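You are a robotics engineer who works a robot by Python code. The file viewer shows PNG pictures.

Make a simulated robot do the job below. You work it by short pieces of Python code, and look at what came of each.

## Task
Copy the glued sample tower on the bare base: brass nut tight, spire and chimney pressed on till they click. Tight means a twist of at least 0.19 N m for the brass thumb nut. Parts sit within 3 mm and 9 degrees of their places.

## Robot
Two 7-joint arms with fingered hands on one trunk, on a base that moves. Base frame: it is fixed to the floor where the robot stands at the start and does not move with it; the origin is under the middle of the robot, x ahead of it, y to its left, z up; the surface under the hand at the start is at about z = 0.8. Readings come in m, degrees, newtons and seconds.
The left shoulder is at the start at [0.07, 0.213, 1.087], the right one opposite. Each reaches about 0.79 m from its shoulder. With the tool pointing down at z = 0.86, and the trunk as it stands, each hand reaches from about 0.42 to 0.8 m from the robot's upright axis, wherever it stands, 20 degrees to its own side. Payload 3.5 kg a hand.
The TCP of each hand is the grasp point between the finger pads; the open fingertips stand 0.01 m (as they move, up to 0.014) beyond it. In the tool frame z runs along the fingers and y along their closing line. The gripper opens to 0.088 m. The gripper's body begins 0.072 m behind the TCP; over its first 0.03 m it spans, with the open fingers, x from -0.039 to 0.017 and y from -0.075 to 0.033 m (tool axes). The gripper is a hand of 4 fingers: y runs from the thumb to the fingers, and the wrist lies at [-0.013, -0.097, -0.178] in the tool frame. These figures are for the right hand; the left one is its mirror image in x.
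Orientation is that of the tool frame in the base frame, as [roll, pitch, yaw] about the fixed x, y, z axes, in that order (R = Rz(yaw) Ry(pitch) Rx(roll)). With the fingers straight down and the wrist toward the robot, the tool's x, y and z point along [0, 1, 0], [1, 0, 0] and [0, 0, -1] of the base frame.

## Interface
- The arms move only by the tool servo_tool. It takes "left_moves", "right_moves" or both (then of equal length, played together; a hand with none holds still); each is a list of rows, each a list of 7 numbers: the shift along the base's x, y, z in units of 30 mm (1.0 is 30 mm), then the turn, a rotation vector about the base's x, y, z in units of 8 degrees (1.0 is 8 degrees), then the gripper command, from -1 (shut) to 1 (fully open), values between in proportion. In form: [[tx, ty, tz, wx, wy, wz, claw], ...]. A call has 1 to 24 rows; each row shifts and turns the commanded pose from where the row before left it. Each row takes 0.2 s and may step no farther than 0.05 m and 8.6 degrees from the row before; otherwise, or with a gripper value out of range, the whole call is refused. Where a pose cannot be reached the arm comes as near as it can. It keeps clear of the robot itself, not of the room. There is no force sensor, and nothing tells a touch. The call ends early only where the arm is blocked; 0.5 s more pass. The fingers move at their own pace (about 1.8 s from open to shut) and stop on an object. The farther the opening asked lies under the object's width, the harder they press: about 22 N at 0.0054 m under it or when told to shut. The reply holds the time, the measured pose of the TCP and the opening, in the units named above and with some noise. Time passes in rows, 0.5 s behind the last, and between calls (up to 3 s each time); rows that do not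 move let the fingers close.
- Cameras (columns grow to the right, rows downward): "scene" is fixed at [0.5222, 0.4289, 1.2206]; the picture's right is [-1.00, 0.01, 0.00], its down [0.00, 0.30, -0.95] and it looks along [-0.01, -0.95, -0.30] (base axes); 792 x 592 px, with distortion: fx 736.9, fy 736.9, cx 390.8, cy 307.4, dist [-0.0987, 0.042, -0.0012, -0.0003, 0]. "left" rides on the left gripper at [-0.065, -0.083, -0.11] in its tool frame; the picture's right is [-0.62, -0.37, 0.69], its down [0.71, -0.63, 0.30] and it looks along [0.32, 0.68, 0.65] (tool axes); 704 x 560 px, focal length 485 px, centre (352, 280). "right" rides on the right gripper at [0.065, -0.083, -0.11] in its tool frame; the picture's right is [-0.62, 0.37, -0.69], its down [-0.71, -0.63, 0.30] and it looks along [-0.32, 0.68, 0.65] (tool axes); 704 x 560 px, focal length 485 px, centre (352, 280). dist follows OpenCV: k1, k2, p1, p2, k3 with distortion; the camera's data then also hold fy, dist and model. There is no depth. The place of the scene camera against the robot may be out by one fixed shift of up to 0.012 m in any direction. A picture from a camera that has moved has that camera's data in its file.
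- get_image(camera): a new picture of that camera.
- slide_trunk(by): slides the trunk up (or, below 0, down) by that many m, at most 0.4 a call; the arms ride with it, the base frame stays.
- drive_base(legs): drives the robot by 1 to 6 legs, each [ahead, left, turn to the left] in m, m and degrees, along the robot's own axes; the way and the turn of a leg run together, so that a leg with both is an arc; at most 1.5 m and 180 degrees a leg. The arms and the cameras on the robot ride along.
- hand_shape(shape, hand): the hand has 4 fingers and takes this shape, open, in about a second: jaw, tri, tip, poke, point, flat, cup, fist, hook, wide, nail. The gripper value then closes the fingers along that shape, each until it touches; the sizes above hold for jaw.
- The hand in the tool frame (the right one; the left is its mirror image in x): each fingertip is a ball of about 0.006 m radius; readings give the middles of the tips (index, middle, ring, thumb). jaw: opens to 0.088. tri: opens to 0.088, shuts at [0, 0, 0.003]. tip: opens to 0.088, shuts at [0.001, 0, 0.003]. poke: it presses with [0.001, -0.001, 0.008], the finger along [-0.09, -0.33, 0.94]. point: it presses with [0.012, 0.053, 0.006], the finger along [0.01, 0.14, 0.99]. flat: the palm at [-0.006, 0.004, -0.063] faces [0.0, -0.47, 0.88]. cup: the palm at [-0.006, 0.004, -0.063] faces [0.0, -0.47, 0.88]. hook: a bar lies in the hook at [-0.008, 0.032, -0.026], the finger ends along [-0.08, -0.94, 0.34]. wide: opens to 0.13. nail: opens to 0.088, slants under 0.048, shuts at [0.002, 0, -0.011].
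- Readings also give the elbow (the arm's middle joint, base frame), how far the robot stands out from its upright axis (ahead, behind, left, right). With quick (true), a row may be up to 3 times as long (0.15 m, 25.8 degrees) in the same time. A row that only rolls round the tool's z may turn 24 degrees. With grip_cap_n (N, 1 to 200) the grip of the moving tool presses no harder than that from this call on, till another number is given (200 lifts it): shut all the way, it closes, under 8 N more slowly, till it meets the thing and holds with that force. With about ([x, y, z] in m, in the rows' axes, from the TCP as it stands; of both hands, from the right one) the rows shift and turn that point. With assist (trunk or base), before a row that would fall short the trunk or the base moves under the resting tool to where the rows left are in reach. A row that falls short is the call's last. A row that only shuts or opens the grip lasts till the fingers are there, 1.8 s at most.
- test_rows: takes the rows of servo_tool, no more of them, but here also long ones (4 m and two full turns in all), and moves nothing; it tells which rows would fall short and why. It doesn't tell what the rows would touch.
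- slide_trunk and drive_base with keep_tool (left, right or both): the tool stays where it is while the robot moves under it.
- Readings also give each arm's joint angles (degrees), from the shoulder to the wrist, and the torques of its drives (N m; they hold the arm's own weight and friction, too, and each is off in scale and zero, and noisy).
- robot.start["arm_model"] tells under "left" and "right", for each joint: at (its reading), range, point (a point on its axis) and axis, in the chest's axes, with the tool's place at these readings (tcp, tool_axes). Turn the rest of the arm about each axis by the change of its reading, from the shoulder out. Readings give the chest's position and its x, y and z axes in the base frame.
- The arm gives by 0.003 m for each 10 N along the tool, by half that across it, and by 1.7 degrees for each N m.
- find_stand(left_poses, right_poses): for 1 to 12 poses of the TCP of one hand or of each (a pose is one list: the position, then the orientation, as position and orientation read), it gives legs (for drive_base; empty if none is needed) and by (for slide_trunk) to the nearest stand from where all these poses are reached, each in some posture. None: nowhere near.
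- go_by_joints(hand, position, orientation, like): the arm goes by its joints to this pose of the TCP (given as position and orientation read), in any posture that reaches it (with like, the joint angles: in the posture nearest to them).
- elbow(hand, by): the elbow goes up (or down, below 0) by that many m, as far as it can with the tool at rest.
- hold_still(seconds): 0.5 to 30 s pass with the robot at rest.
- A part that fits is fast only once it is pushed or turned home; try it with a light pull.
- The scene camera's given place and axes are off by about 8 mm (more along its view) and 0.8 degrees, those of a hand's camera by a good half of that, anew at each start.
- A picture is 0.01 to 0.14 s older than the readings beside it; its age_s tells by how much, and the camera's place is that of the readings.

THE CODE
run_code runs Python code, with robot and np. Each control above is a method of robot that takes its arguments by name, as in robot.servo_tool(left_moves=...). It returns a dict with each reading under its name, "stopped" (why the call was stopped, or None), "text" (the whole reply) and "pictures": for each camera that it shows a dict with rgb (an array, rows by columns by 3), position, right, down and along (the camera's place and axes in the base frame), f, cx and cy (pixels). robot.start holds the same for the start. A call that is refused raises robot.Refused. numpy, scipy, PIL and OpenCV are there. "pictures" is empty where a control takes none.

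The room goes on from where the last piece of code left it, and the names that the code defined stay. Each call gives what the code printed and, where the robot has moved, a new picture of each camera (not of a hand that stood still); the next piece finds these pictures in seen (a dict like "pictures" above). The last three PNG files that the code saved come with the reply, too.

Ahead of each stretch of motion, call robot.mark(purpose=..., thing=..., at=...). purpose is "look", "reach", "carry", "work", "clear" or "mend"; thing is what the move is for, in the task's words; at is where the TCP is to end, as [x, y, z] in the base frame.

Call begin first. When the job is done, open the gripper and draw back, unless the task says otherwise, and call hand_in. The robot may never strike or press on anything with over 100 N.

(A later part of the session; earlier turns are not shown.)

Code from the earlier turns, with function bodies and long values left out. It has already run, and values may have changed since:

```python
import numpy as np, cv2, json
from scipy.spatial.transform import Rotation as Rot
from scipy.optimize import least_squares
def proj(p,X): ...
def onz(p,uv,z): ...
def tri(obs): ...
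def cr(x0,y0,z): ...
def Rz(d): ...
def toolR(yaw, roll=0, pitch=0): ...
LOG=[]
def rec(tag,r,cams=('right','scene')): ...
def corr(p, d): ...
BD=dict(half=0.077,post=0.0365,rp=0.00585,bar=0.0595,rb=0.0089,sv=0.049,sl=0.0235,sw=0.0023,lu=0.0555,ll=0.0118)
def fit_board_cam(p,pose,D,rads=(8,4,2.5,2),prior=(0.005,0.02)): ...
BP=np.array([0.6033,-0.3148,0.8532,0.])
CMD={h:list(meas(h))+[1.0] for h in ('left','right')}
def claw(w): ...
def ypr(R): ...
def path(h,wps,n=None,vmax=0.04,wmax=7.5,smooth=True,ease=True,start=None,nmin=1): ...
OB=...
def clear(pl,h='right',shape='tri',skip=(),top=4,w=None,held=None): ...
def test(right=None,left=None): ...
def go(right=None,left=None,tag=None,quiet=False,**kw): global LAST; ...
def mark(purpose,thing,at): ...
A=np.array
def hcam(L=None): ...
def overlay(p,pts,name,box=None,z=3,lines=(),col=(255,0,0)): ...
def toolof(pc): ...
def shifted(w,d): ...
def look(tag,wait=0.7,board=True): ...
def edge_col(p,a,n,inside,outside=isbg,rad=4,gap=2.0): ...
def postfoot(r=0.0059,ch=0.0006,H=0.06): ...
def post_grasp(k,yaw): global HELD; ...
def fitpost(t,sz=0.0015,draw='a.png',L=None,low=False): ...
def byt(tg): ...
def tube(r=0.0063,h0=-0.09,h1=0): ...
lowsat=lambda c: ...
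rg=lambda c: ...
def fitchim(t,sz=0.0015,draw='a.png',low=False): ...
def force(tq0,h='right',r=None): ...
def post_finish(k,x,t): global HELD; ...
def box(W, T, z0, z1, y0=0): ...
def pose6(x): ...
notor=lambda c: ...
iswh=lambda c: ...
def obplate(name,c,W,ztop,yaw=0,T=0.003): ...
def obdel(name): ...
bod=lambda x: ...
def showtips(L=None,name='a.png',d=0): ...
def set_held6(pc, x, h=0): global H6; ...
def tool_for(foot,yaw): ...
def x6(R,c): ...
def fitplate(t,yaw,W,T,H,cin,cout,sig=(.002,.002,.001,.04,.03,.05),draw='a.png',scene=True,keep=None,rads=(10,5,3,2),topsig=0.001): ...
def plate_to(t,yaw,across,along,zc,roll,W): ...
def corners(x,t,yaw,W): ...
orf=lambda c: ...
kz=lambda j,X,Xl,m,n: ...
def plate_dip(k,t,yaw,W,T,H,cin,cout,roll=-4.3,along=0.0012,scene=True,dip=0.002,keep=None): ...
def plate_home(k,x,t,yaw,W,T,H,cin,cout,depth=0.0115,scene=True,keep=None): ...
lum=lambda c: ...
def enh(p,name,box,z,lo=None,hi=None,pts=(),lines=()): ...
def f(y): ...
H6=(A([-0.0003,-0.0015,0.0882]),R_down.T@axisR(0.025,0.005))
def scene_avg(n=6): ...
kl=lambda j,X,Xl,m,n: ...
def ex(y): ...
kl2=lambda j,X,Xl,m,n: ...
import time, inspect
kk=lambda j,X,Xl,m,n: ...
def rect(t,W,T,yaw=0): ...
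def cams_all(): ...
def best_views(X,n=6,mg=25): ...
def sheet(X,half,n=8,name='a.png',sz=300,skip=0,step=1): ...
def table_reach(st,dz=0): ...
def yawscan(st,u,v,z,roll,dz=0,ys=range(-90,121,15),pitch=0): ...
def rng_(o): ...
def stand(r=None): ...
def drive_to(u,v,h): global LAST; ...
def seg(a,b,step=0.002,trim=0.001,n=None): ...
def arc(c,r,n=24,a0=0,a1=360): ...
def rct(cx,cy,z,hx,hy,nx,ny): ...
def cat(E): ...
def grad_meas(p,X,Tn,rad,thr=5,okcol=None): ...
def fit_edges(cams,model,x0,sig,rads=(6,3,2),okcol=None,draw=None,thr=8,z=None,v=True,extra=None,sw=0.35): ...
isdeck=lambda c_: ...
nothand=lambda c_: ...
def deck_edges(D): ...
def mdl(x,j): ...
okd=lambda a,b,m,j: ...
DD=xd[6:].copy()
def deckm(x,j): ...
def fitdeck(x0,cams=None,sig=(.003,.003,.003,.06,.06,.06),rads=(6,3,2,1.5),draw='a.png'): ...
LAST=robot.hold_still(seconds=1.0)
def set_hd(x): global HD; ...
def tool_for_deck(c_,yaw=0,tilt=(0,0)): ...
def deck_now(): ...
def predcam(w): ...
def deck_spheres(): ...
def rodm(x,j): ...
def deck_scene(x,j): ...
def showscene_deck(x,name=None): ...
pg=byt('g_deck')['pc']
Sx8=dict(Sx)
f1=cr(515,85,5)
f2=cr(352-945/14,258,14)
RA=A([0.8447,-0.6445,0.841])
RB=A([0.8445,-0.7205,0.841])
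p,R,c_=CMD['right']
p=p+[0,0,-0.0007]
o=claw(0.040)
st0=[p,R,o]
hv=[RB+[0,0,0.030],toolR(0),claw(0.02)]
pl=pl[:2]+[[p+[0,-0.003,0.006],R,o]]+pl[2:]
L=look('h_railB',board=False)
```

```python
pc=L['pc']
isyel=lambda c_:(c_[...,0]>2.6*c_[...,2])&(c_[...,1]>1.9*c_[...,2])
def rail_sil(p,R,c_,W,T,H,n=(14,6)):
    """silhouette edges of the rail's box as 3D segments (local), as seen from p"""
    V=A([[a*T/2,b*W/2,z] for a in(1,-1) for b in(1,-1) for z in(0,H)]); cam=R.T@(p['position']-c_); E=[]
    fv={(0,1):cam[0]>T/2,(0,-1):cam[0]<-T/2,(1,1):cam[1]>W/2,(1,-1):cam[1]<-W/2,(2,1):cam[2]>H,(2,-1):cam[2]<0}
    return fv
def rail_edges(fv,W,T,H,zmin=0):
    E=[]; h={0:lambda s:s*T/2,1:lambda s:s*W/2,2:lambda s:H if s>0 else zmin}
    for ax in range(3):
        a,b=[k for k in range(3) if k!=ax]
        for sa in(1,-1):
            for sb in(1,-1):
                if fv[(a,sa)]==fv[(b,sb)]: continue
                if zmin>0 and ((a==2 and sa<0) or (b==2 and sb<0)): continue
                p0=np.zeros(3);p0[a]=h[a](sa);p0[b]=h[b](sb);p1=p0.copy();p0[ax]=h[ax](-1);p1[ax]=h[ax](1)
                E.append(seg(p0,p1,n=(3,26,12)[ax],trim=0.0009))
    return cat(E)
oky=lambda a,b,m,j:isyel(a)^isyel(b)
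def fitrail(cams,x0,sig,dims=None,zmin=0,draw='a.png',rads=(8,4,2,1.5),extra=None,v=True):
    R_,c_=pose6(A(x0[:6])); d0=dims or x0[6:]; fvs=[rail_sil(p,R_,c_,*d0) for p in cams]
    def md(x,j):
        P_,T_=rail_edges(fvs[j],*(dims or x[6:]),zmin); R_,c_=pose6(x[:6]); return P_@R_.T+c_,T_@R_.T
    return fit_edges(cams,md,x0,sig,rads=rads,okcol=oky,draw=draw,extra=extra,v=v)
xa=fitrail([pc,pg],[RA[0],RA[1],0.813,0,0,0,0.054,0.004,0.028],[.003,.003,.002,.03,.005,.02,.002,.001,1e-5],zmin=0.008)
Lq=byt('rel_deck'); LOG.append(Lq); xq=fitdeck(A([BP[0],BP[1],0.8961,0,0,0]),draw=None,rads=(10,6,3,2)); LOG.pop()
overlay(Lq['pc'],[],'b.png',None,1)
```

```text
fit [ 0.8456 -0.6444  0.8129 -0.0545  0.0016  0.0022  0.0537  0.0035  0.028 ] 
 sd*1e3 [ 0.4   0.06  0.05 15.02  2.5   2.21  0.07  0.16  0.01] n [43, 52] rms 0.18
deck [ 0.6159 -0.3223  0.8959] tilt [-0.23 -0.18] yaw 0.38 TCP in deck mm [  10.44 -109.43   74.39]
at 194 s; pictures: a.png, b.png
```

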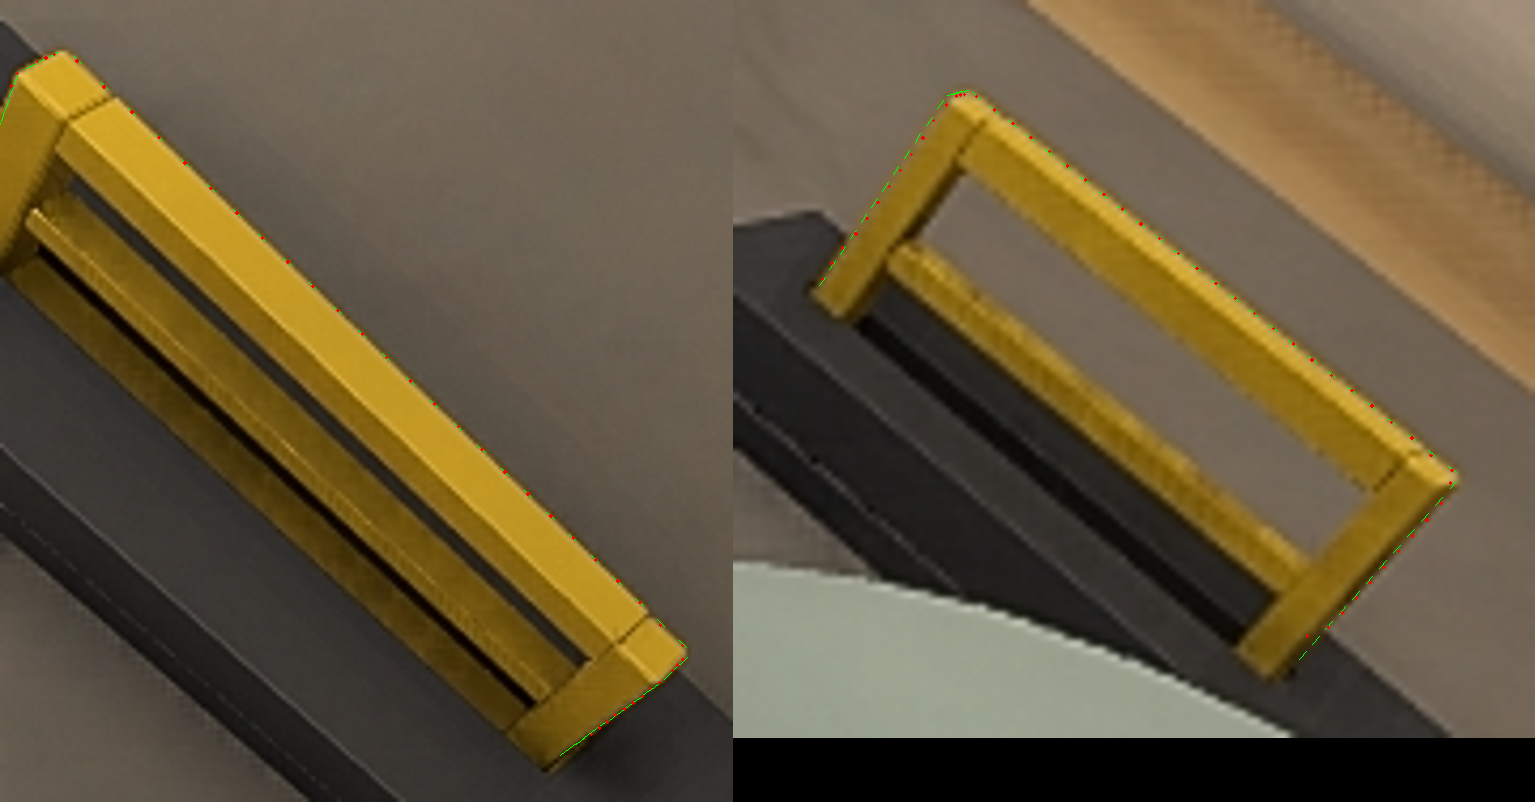

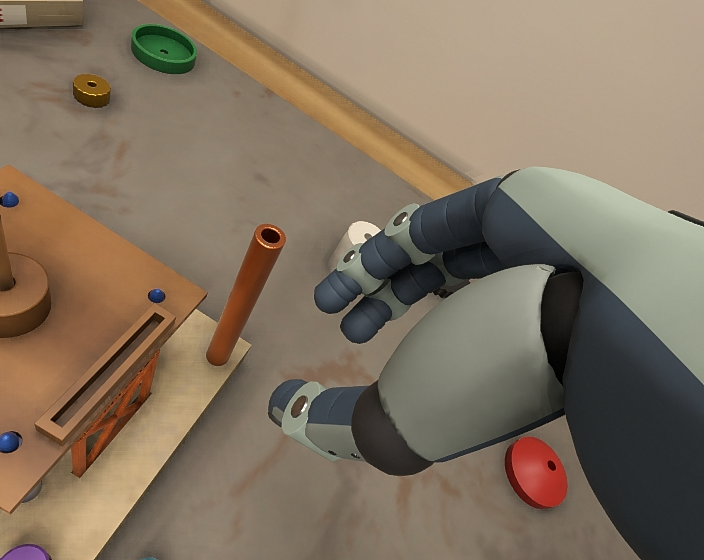

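```python
RW,RT_,RH=0.0538,0.0037,0.028; RD=(RW,RT_,RH)
xb=fitrail([pc],[0.8448,-0.7204,0.8129,0,0,0],[.002,.003,.0003,.02,.003,.01],dims=RD,zmin=0.008,draw=None)
Rb,c_=pose6(xb); tb=c_+Rb[:,2]*RH; print('top B',tb)
g=tb+[-0.0003,0,0.0006]
go(path('right',[(g,toolR(0),claw(0.016))],vmax=0.015),quiet=True); L=look('g_railB',board=False)
xb=fitrail([L['pc']],xb,[.0015,.0015,.001,.01,.003,.01],dims=RD,zmin=0.008)
def rail_intool(x,pc=None):
    tp,tR=toolof(pc or LOG[-1]['pc']); Rb,c_=pose6(x); print('top in tool mm',(tR.T@(c_+Rb[:,2]*RH-tp)*1000).round(2))
rail_intool(xb); print(LAST['right_fingertips'])
```

```text
fit [ 0.8442 -0.7202  0.813   0.0015  0.0004  0.0042] 
 sd*1e3 [ 0.27  0.11  0.27 11.22  2.83  3.23] n [32] rms 0.1
top B [ 0.8442 -0.7202  0.841 ]
[g_railB] pose [ 0.844  -0.7208  0.8413] [ 0.21 -0.16  0.17] nb 0 | est-cmd mm [ 0.08 -0.6  -0.29] deg [-0.16  0.17  0.21] | rep-est [ 0.12 -0.89 -0.44] w 0.0168
fit [ 0.8444 -0.7205  0.8131 -0.0017 -0.0006  0.0019] 
 sd*1e3 [0.7  0.26 0.88 8.59 2.69 3.5 ] n [27] rms 0.13
top in tool mm [0.31 0.34 0.2 ]
[[0.0071, 0.0134, 0.0031], [-0.0072, 0.0144, 0.0027], [-0.0218, -0.0055, -0.0475], [0.0007, -0.0145, 0.0024]]
at 196 s; pictures: scene, right, a.png
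```

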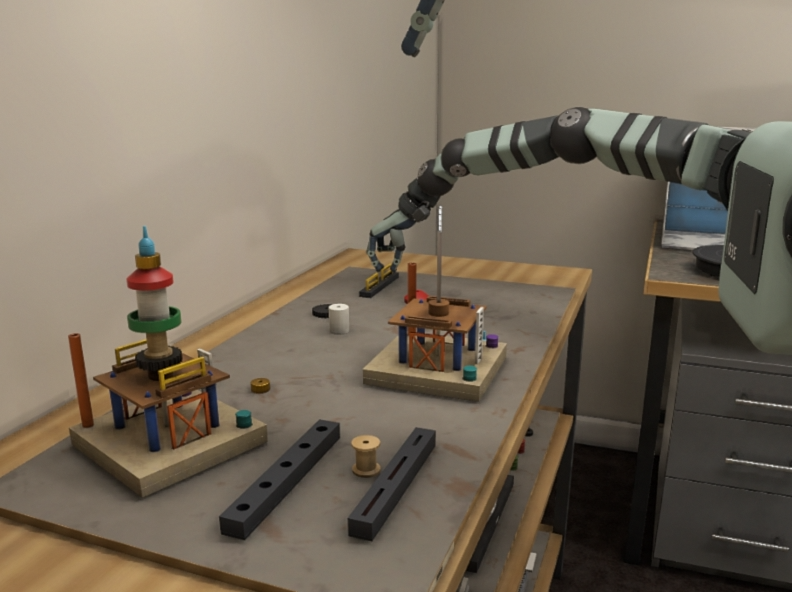

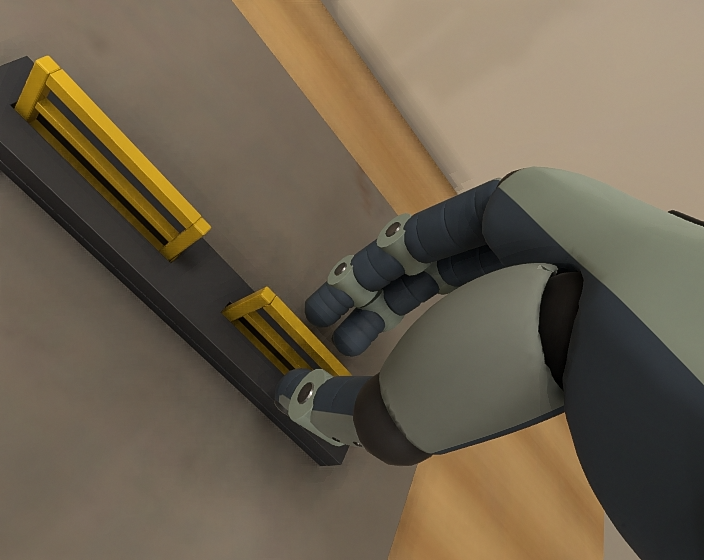

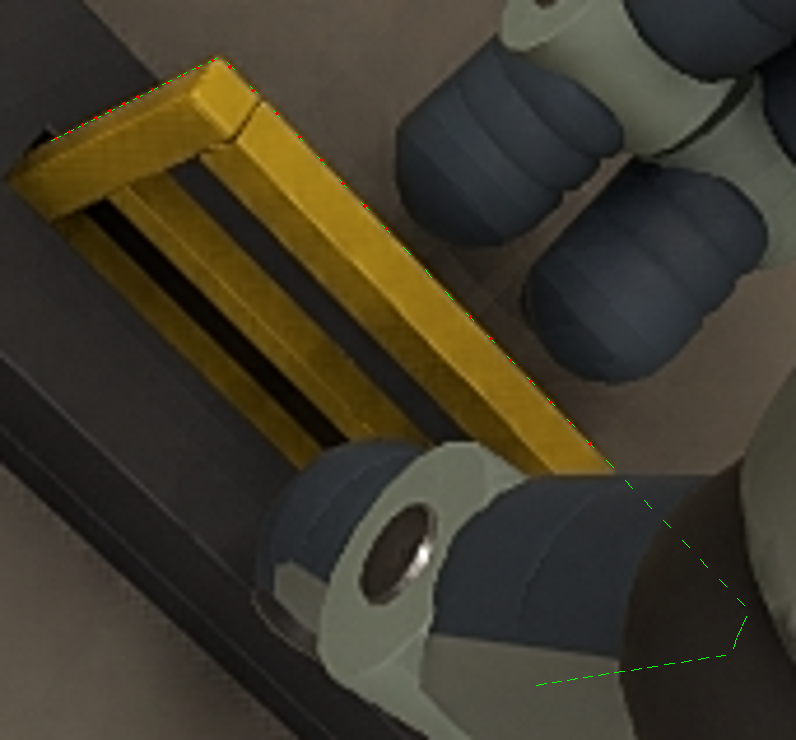

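```python
xa2=fitrail([L['pc']],np.r_[0.8441,-0.6444,0.8129,0,0,0],[.002,.002,.002,.005,.003,.01],dims=RD,zmin=0.008,draw=None)
if abs(xa2[2]-0.813)<0.0012:
    w=CMD['right']; go([[w[0],w[1],-1.0]],grip_cap_n=10,quiet=True); L=look('c_railB',board=False)
    xb=fitrail([L['pc']],xb,[.001,.0015,.0005,.04,.02,.03],dims=RD,zmin=0.008); rail_intool(xb); print(LAST['right_fingertips'])
```

```text
fit [ 0.8445 -0.6446  0.8129  0.0007  0.0006 -0.0008] 
 sd*1e3 [0.12 0.05 0.09 4.27 2.35 2.21] n [51] rms 0.11
[c_railB] pose [ 0.8441 -0.7211  0.8411] [ 0.2  -0.16  0.16] nb 0 | est-cmd mm [ 0.12 -0.3  -0.16] deg [-0.16  0.16  0.2 ] | rep-est [ 0.18 -0.45 -0.24] w 0.0019
fit [ 0.8436 -0.7215  0.8133  0.0094  0.0189  0.0028] 
 sd*1e3 [ 0.61  0.3   0.41 24.71  9.4   7.79] n [25] rms 0.14
top in tool mm [ 0.16 -0.22 -0.16]
[[0.007, 0.0036, 0.0032], [-0.0073, 0.0037, 0.0018], [-0.0209, -0.0061, -0.0502], [-0.0005, -0.008, 0.003]]
at 197 s; pictures: scene, right, a.png
```

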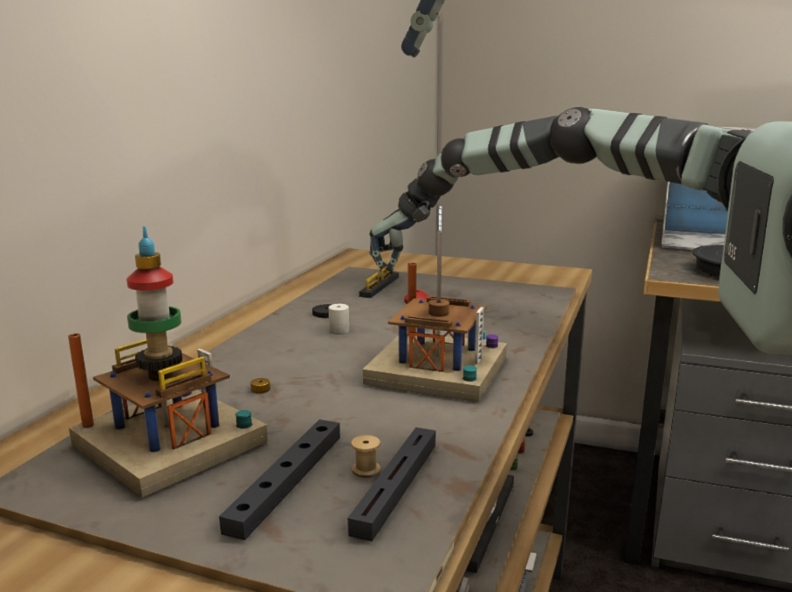

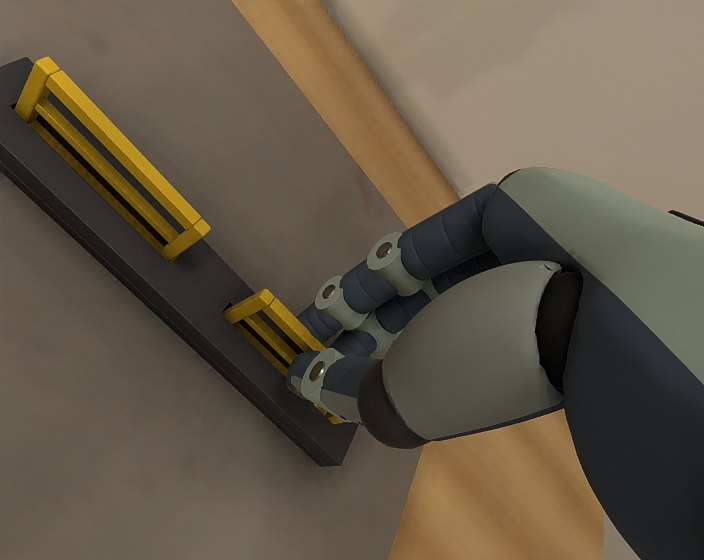

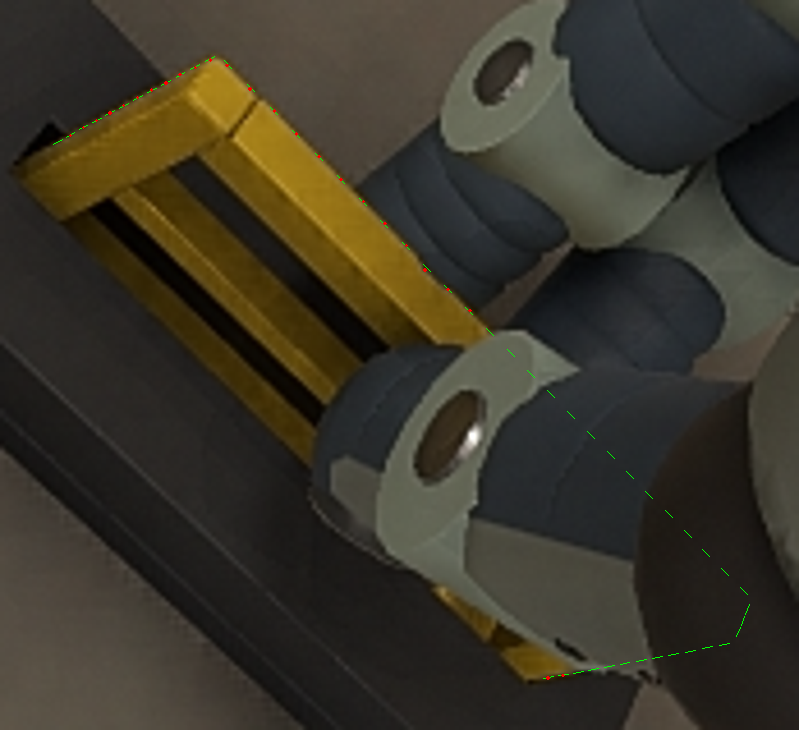

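```python
obdel('railB'); set_held6(L['pc'],xb)
def rail_spheres():
    G_=A([[0,b,z] for b in np.linspace(-.025,.025,6) for z in (0.002,0.014,0.026)]); return np.c_[G_@H6[1].T+H6[0],np.full(len(G_),0.0025)]
tR_=A([BP[0],BP[1]-0.047,0.9031])
p,R,c_=CMD['right']; hv=plate_to(tR_,90,0,0,0.009,0,RW)
st0=[p+[0,0,0.012],R,c_]
pl=[[p+[0,0,0.003],R,c_],st0]+path('right',[(p+[-0.01,0.01,0.06],toolR(5),None),(A([0.66,-0.56,0.965]),toolR(62),None),(hv[0]+[-0.003,-0.05,0.012],hv[1],None),hv],start=st0,vmax=0.04,wmax=7.5)
clear(pl[1:],held=rail_spheres(),top=6,w=0.003); test(pl)
```

```text
in tool foot [-0.0003 -0.0004  0.0278] rot [-0.92  0.38 -0.05]
n 16 ik 0.1 q [132.  41.  43. 103.  25. -37. -93.] clear mm: [('floor', 6, 1, 72), ('deck', 9, 16, 72), ('rod', 11, 16, 38), ('postD', 14, 16, 72), ('postC', 14, 16, 57), ('railA', 19, 2, 72)]
every row is in reach
right fingertips at the last pose, as now bent (base frame): [[0.437, -0.559, 0.938], [0.451, -0.564, 0.94], [0.461, -0.579, 0.991], [0.44, -0.572, 0.94]]
at 197 s; pictures: scene
```

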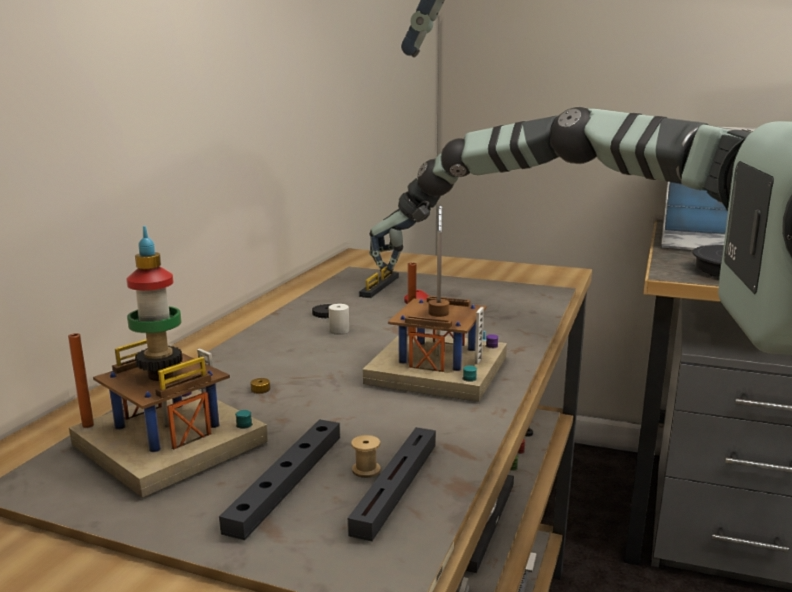

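```python
mark('carry','yellow railing',tR_+[0,0,0.021]); go(pl); L=look('h_rR',board=False)
xd=fitdeck(A([BP[0],BP[1],0.8961,0,0,0]),rads=(8,4,2,1.5))
```

```text
t201.7 right at [ 0.6163 -0.3699  0.9422] ypr [89.8  1.  -0.4] err mm [ 1.2 -0.6  2.3] deg [ 0.02  0.08 -0.25] w 0.0011 
  q [131.5, 42.3, 45.3, 103.4, 27.4, -36.1, -93.3] tq [12.02, -3.4, 5.75, -2.54, -0.86, -0.19, -0.02] elb [ 0.443 -0.665  1.226] chest [ 0.1201 -0.3146  1.0867]
[h_rR] pose [ 0.6143 -0.3692  0.94  ] [89.74  0.96 -0.47] nb 0 | est-cmd mm [-0.83  0.11  0.11] deg [ 0.09  0.04 -0.31] | rep-est [-1.24  0.16  0.17] w 0.0011
deck [ 0.6137 -0.3215  0.8963] tilt [ 0.06 -0.01] yaw 0.41 TCP in deck mm [  0.26 -47.68  43.74]
at 202 s; pictures: scene, right, a.png
```

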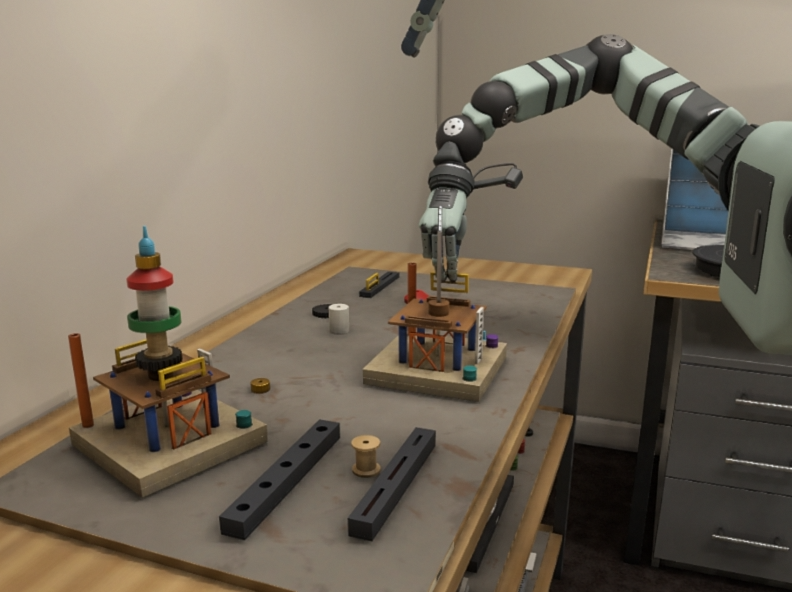

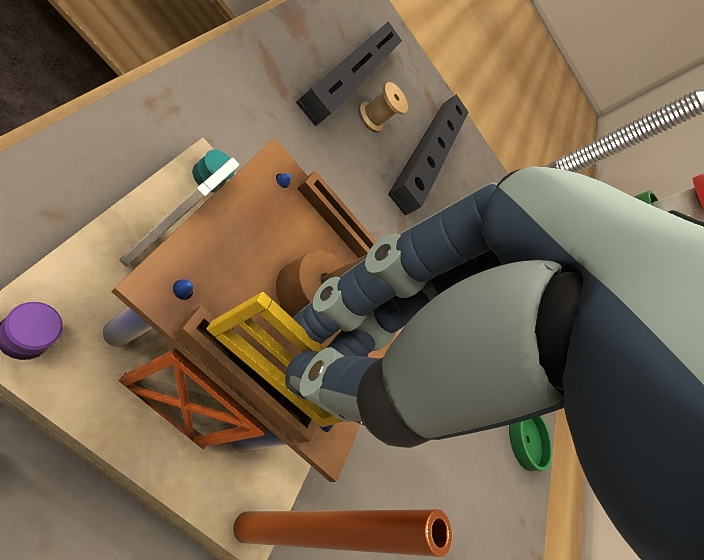

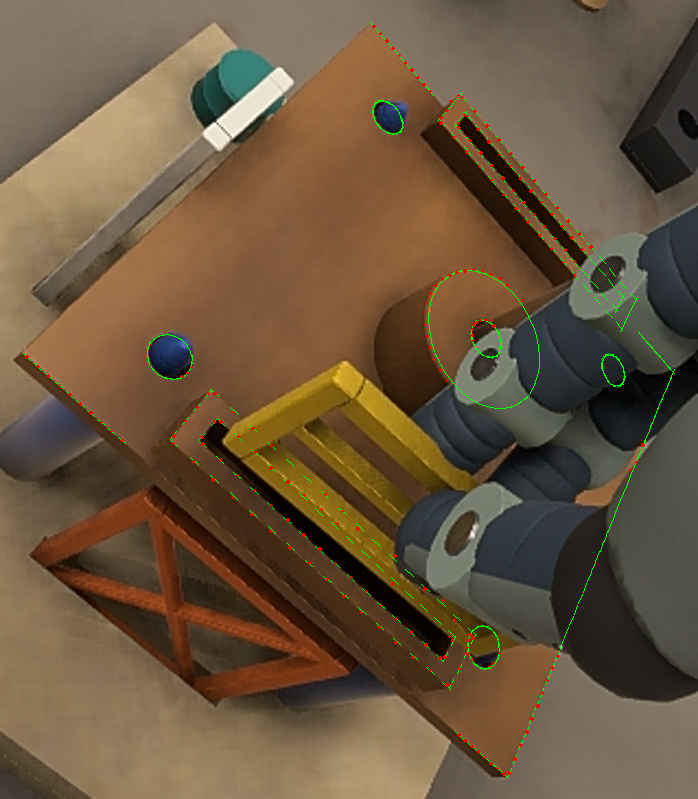

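```python
p_=hcam(L); d,n,e=fit_board_cam(p_,BP,BD,(7,3,2),prior=(0.0015,0.003)); print(n,e,d); L['pc']=corr(p_,d)
okd=lambda a,b,m,j:(isdeck(a)|isdeck(b))&nothand(a)&nothand(b)&~isyel2(a)&~isyel2(b)
isyel2=lambda c_:(c_[...,0]>2.6*c_[...,2])&(c_[...,1]>0.66*c_[...,0])
DE=cat([deck_edges(DD),seg((-DD[0],0.05,0),(-DD[0],0.02,0),n=10),seg((-DD[0],-0.02,0),(-DD[0],-0.05,0),n=10)])
DP=fitdeck(A([BP[0],BP[1],0.8961,0,0,0]),rads=(4,2,1.5),draw=None); DP[3:5]=0
def camfit_deck(p,rads=(8,4,2,1.5),prior=(0.0015,0.003)):
    X,Tn=deckm(DP,0); d=np.zeros(6)
    for rad in rads:
        ok,m,n=grad_meas(corr(p,d),X,Tn,rad,8,lambda a,b,m:okd(a,b,m,0))
        f=lambda x:np.r_[((proj(corr(p,x),X[ok])-m[ok])*n[ok]).sum(1)/0.35,x[:3]/prior[0],x[3:]/prior[1]]
        d=least_squares(f,d,loss='cauchy',f_scale=max(1,rad/2),x_scale=[1e-3]*3+[3e-3]*3).x
    return d,int(ok.sum()),np.median(abs(f(d)[:-6]))*0.35*1.48
def lookd(tag,wait=0.7):
    time.sleep(wait); L=rec(tag,LAST); p=hcam(L); d,n,e=camfit_deck(p); L['pc']=corr(p,d); est=toolof(L['pc']); pc,Rc,_=CMD['right']; L['nb']=n; L['cmd']=(pc.copy(),Rc.copy())
    print(f'[{tag}] pose',est[0],ypr(est[1]),'n',n,'rms',round(e,2),'| est-cmd mm',((est[0]-pc)*1000).round(2),'deg',np.degrees(Rot.from_matrix(est[1]@Rc.T).as_rotvec()).round(2),'w',LAST['right_grip_width'])
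    if n>=50: CMD['right'][:2]=est
    return L
CMD['right'][:2]=toolof(L['pc']); pc=L['pc']
S=scene_avg(6); S8=dict(S); S8['rgb']=np.clip(S['rgb'],0,255).astype(np.uint8)
oky=lambda a,b,m,j:(isyel2(a)^isyel2(b)) if j==0 else (((a[:,1]-a[:,2])>45)^((b[:,1]-b[:,2])>45))
tp,tR=toolof(pc); x0=x6(tR@H6[1],tp+tR@H6[0]); top0=x0[:3]+pose6(x0)[0][:,2]*RH
topx=lambda y,H:y[:3]+pose6(y[:6])[0][:,2]*H
x=fitrail([pc,S8],np.r_[x0,RD],[.003,.003,.003,.1,.1,.05,1e-4,2e-4,.002],rads=(8,4,2,1.5),extra=lambda y:(topx(y,y[8])-top0)/0.0007)
print(x[6:],np.degrees(x[3:6]))
```

```text
96 0.13086767302324584 [ 0.0006  0.0022 -0.0002 -0.0017  0.0003 -0.0017]
deck [ 0.6145 -0.3229  0.8964] tilt [-0.01  0.1 ] yaw 0.46 TCP in deck mm [  0.23 -47.66  43.66]
fit [ 0.6152 -0.3722  0.912  -0.0049  0.0843  1.6162  0.0539  0.0038  0.0271] 
 sd*1e3 [ 0.13  0.26  0.4   6.07 13.94  4.22  0.09  0.17  0.45] n [47, 19] rms 0.21
[0.0539 0.0038 0.0271] [-0.2808  4.8317 92.5999]
at 202 s; pictures: a.png
```

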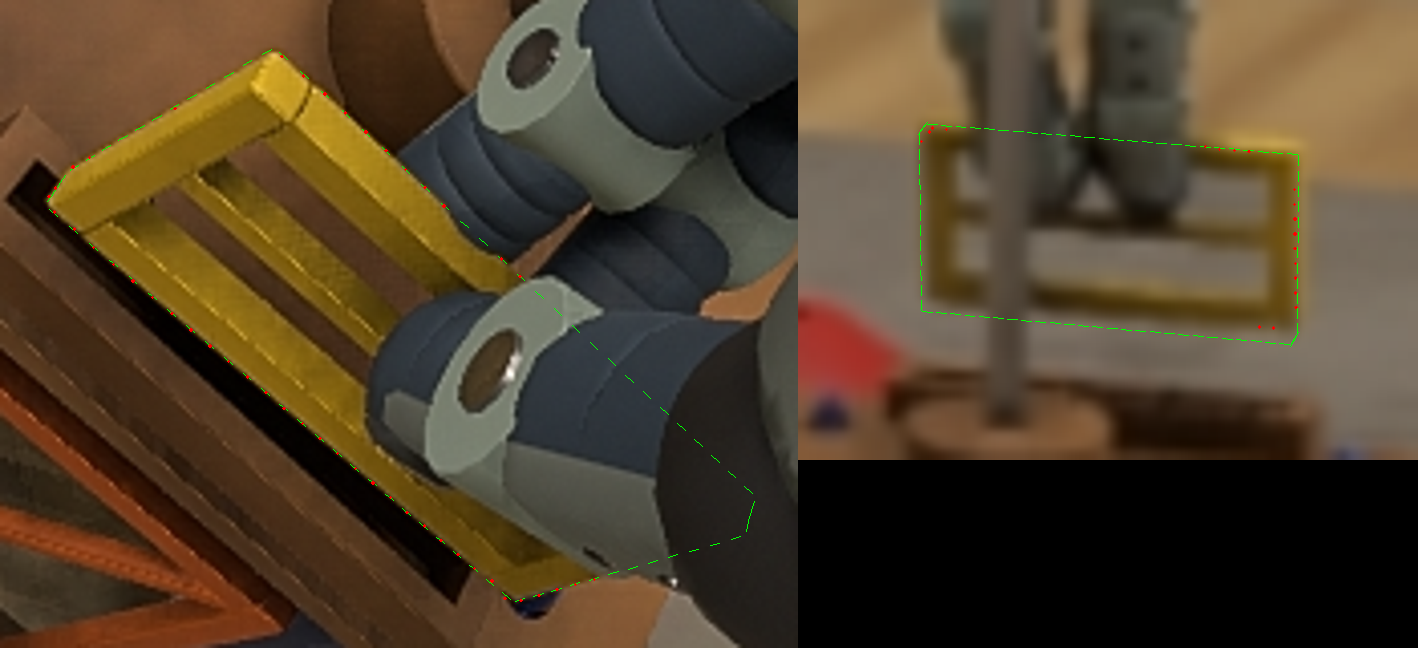

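```python
def blueonly(S):
    q=dict(S); q['rgb']=np.clip(np.repeat(S['rgb'][...,2:3],3,2)*1.5,0,255).astype(np.uint8); return q
oky=lambda a,b,m,j:(isyel2(a)^isyel2(b)) if j==0 else ((np.minimum(a[:,0],b[:,0])<75)&(np.maximum(a[:,0],b[:,0])>110))
SB=blueonly(S)
x=fitrail([pc,SB],np.r_[x[:6]+[0,0,0.0015,0,0,0],RW,RT_,0.026],[.003,.003,.003,.1,.1,.05,2e-4,2e-4,.002],rads=(6,4,2,1.5),extra=lambda y:(topx(y,y[8])-top0)/0.001)
print(x[6:],np.degrees(x[3:6]), 'top in tool',(tR.T@(topx(x,x[8])-tp)*1000).round(2))
_,i1=showscene_deck(DP,'b.png')
```

```text
fit [ 0.6147 -0.3731  0.9134  0.0039  0.1309  1.6238  0.0537  0.0037  0.0257] 
 sd*1e3 [0.06 0.09 0.1  3.65 8.96 2.66 0.1  0.17 0.22] n [48, 56] rms 0.16
[0.0537 0.0037 0.0257] [ 0.2211  7.4985 93.0347] top in tool [0.31 0.69 1.22]
at 202 s; pictures: a.png, b.png
```

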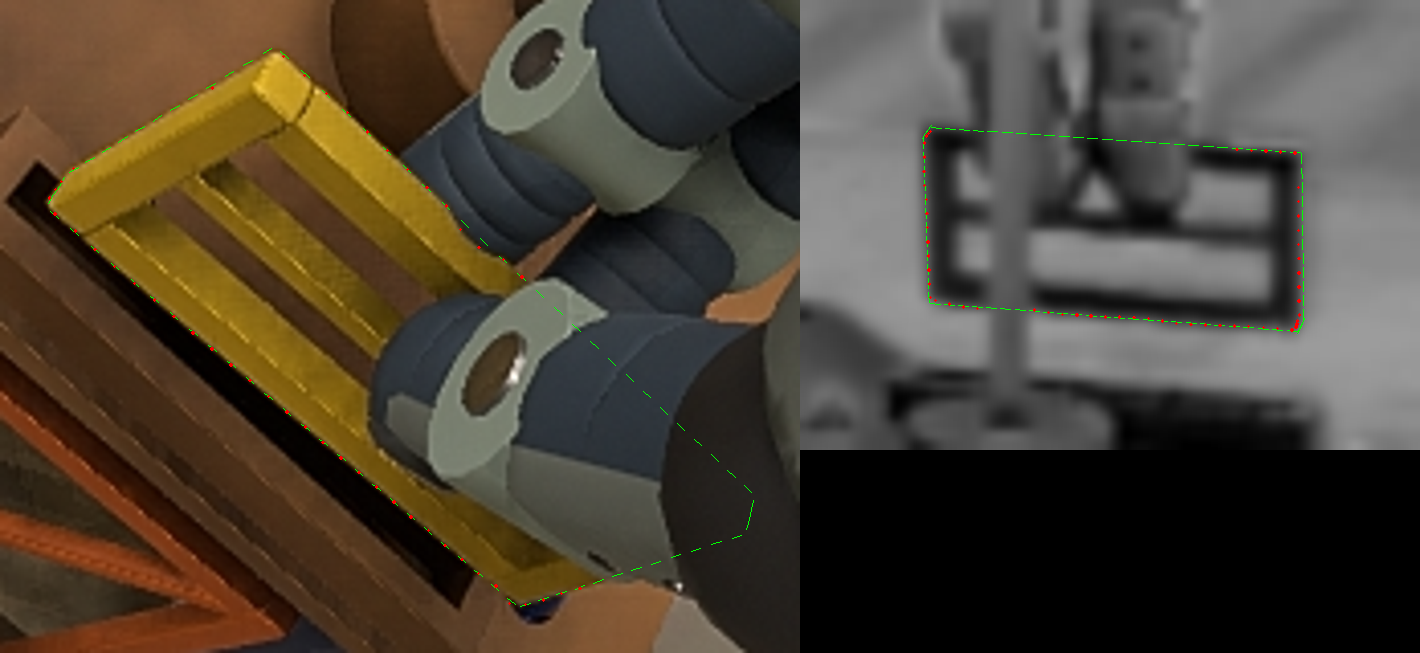

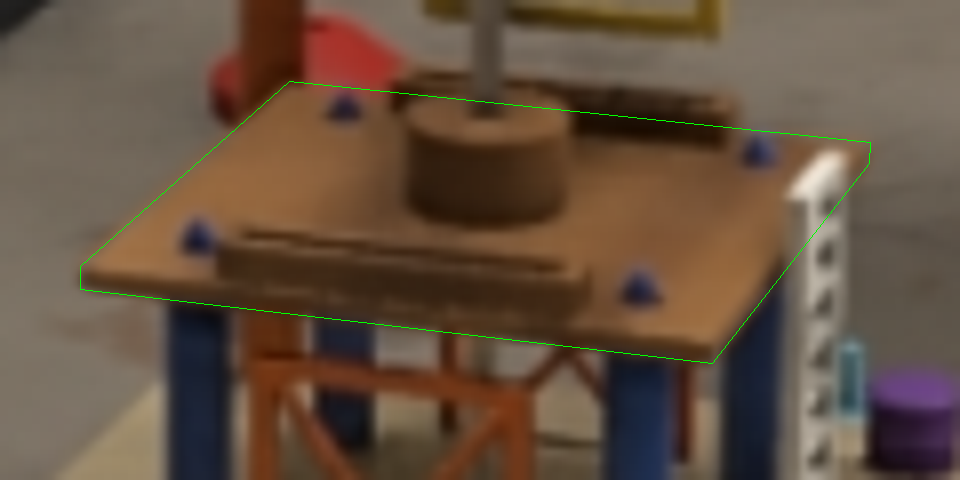

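```python
RW,RT_,RH=0.0538,0.0038,0.0258; RD=(RW,RT_,RH); x=x[:6]; set_held6(pc,x)
def dpt(a,b,c_): Rb,c0=pose6(DP); return c0+Rb@A([a,b,c_])
def meas_rail(t,yaw,zmin=0,draw='a.png',scene=True):
    L=LOG[-1]; pc=L['pc']; tp,tR=toolof(pc); x0=x6(tR@H6[1],tp+tR@H6[0]); top0=topx(x0,RH)
    x=fitrail([pc]+([blueonly(scene_avg(4))] if scene else []),x0,[.002,.002,.001,.04,.04,.04],dims=RD,zmin=zmin,rads=(5,3,2,1.5),extra=lambda y:(topx(y,RH)-top0)/0.0005,draw=draw,v=False)
    Q=Rz(yaw).T; print('foot-target mm (across,along,z)',(Q@(x[:3]-t)*1000).round(2),'tilt',np.degrees(Q[:2,:2]@x[3:5]).round(2),'yaw err',round(np.degrees(x[5])-yaw,2)); set_held6(pc,x); return x,corners(x,t,yaw,RW)
tR_=dpt(0,-0.047,0.007); yR=90+np.degrees(DP[5])
w=plate_to(tR_,yR,0,0.0012,0.002,-2.6,RW); print(ypr(w[1]))
pl=path('right',[shifted(w,[0,0,0.003]),w],n=3,ease=False); clear(pl,w=0.003)
go(pl,quiet=True); L=lookd('i_rR'); x,o=meas_rail(tR_,yR)
```

```text
in tool foot [ 0.     -0.0028  0.0266] rot [-0.43  7.87  3.25]
[87.24  3.25 -7.7 ]
n 3 ik 0.0 q [127.  48.  46. 103.  22. -36. -93.] clear mm: [('rod', 13, 1, 38), ('deck', 19, 3, 28), ('hub', 26, 3, 0), ('chimney', 27, 3, 26)]
[i_rR] pose [ 0.6152 -0.3709  0.9333] [87.44  3.15 -7.62] n 184 rms 0.28 | est-cmd mm [-0.   -0.18 -0.07] deg [-0.09 -0.1   0.21] w 0.001
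foot-target mm (across,along,z) [-0.06  1.08  3.02] tilt [-0.3  -2.51] yaw err 0.2
in tool foot [-0.0001 -0.0027  0.0268] rot [-0.41  7.47  3.25]
corner- mm [0.03 1.11 1.84] corner+ mm [-0.16  1.06  4.2 ]
at 203 s; pictures: scene, right, a.png
```

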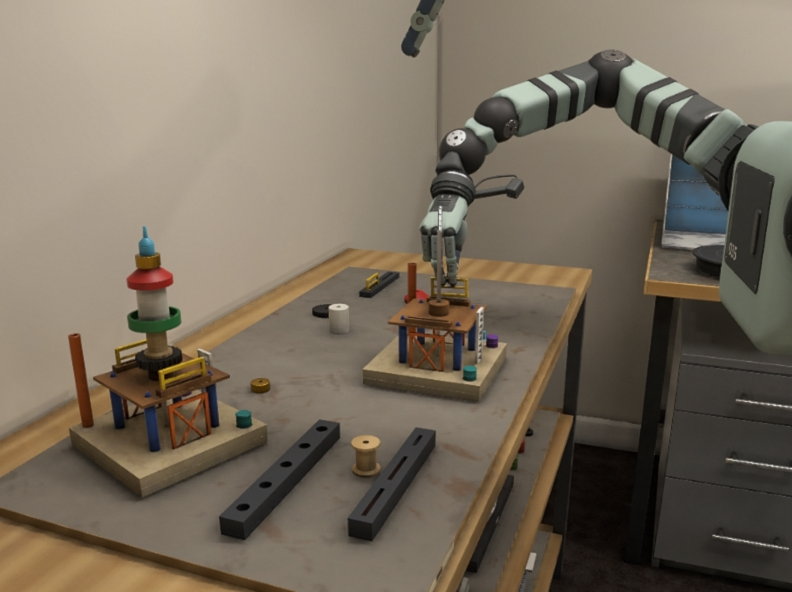

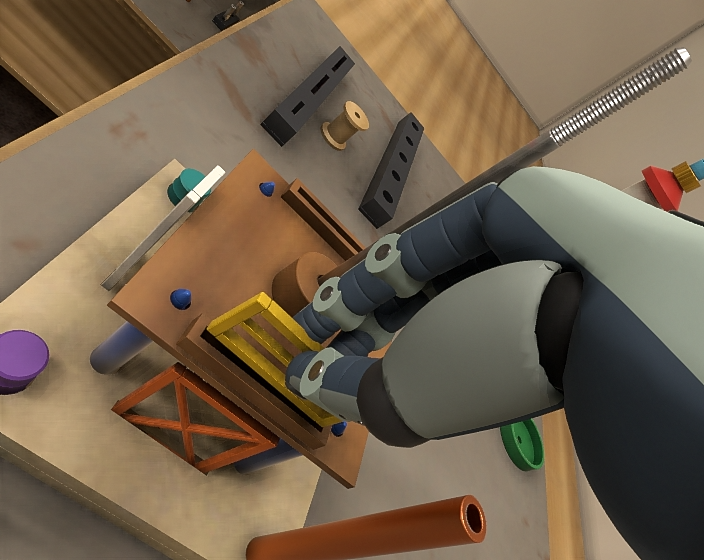

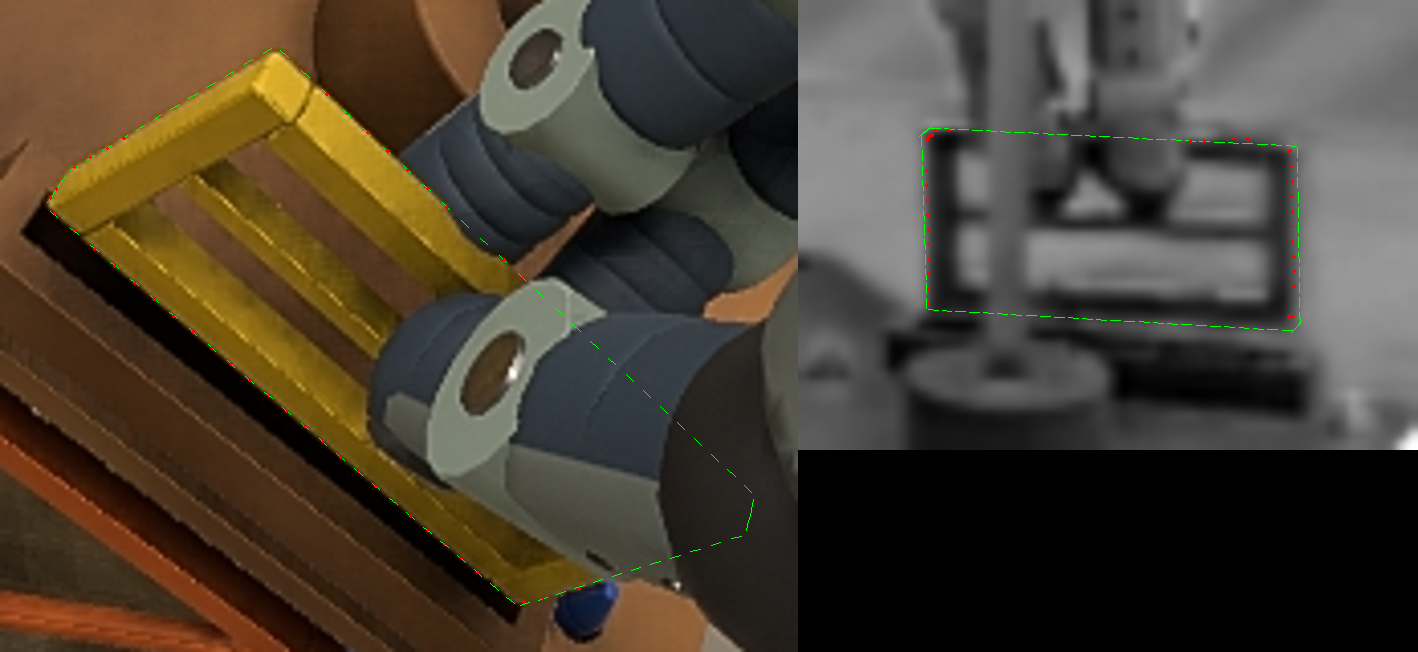

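```python
w=CMD['right']; go([shifted(w,[0,0,-0.0012]),shifted(w,[0.0002,0,-0.0035])],quiet=True); L=lookd('j_rR'); x,o=meas_rail(tR_,yR,zmin=0.003,scene=False)
```

```text
[j_rR] pose [ 0.6162 -0.3704  0.9299] [87.5   3.22 -7.57] n 171 rms 0.26 | est-cmd mm [0.83 0.55 0.12] deg [-0.04  0.07  0.06] w 0.001
foot-target mm (across,along,z) [ 0.51 -0.06 -0.28] tilt [-0.6  -2.43] yaw err 0.09
in tool foot [-0.0002 -0.0026  0.0267] rot [-0.57  7.12  3.11]
corner- mm [ 0.56 -0.04 -1.42] corner+ mm [ 0.46 -0.08  0.86]
at 204 s; pictures: scene, right, a.png
```

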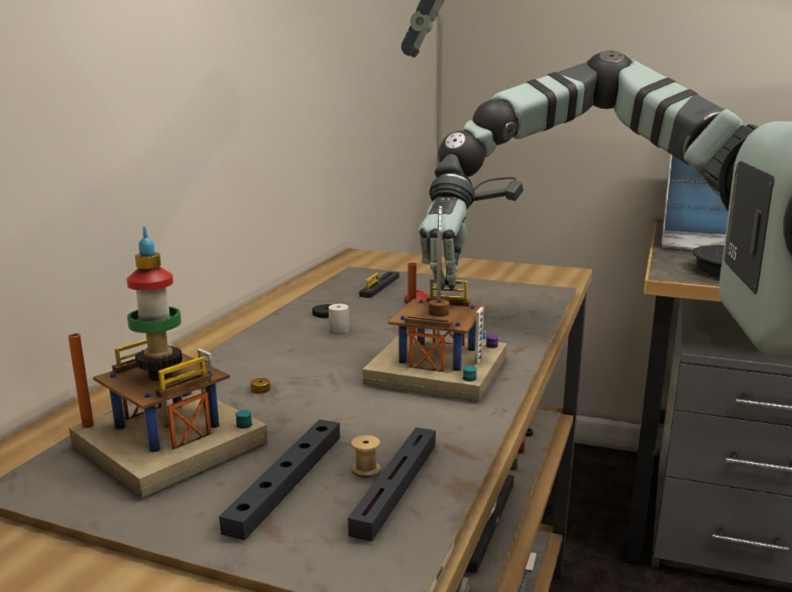

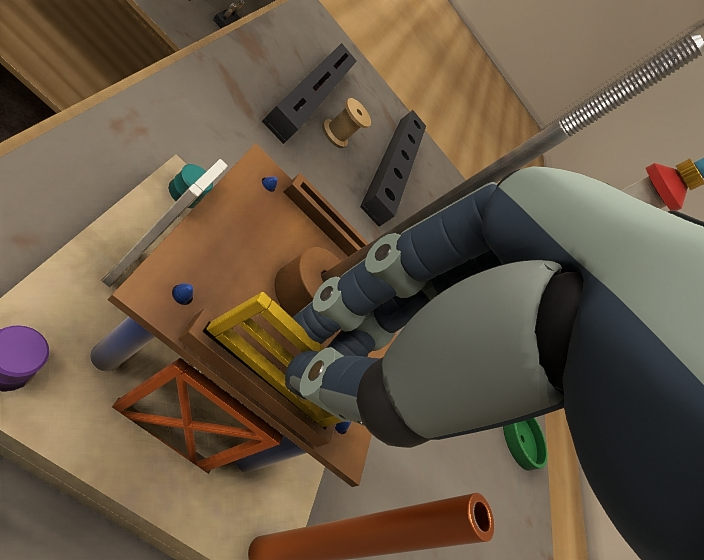

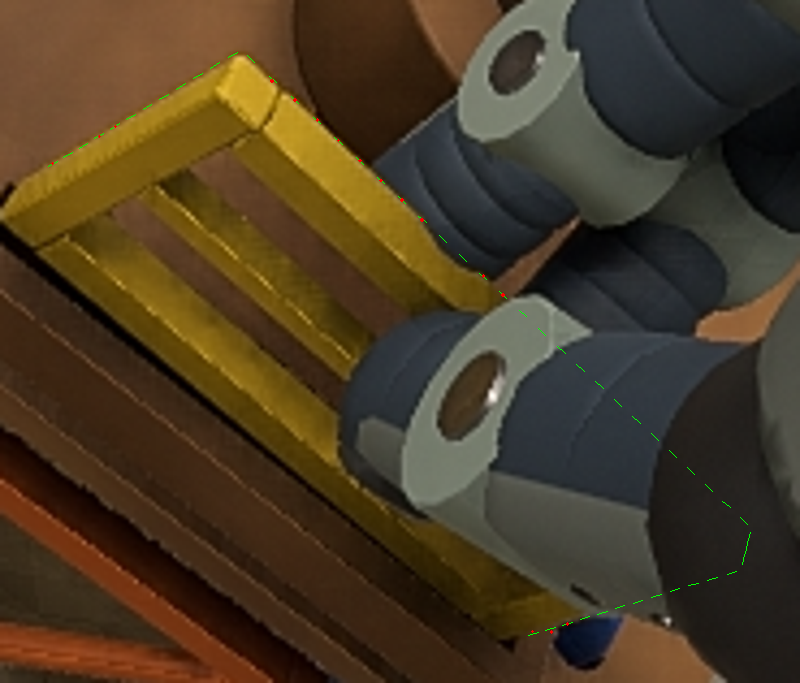

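```python
w1=shifted(CMD['right'],Rz(yR)@A([-0.0005,0.0,-0.0004])); w2=plate_to(tR_,yR,0,0.0,-0.0066,0,RW)
go([w1]+path('right',[w2],start=w1,n=4,ease=False),quiet=True); L=lookd('d_rR'); x,o=meas_rail(tR_,yR,zmin=0.008,scene=True)
```

```text
[d_rR] pose [ 0.6154 -0.3703  0.9228] [87.52  0.59 -7.52] n 167 rms 0.34 | est-cmd mm [ 0.37  0.33 -0.79] deg [ 0.42 -0.19  0.13] w 0.001
foot-target mm (across,along,z) [ 0.45 -0.25 -7.3 ] tilt [-0.61 -0.33] yaw err 0.02
in tool foot [ 0.     -0.0027  0.0266] rot [-0.05  6.93  2.97]
corner- mm [ 0.46 -0.25 -7.46] corner+ mm [ 0.44 -0.25 -7.15]
at 205 s; pictures: scene, right, a.png
```

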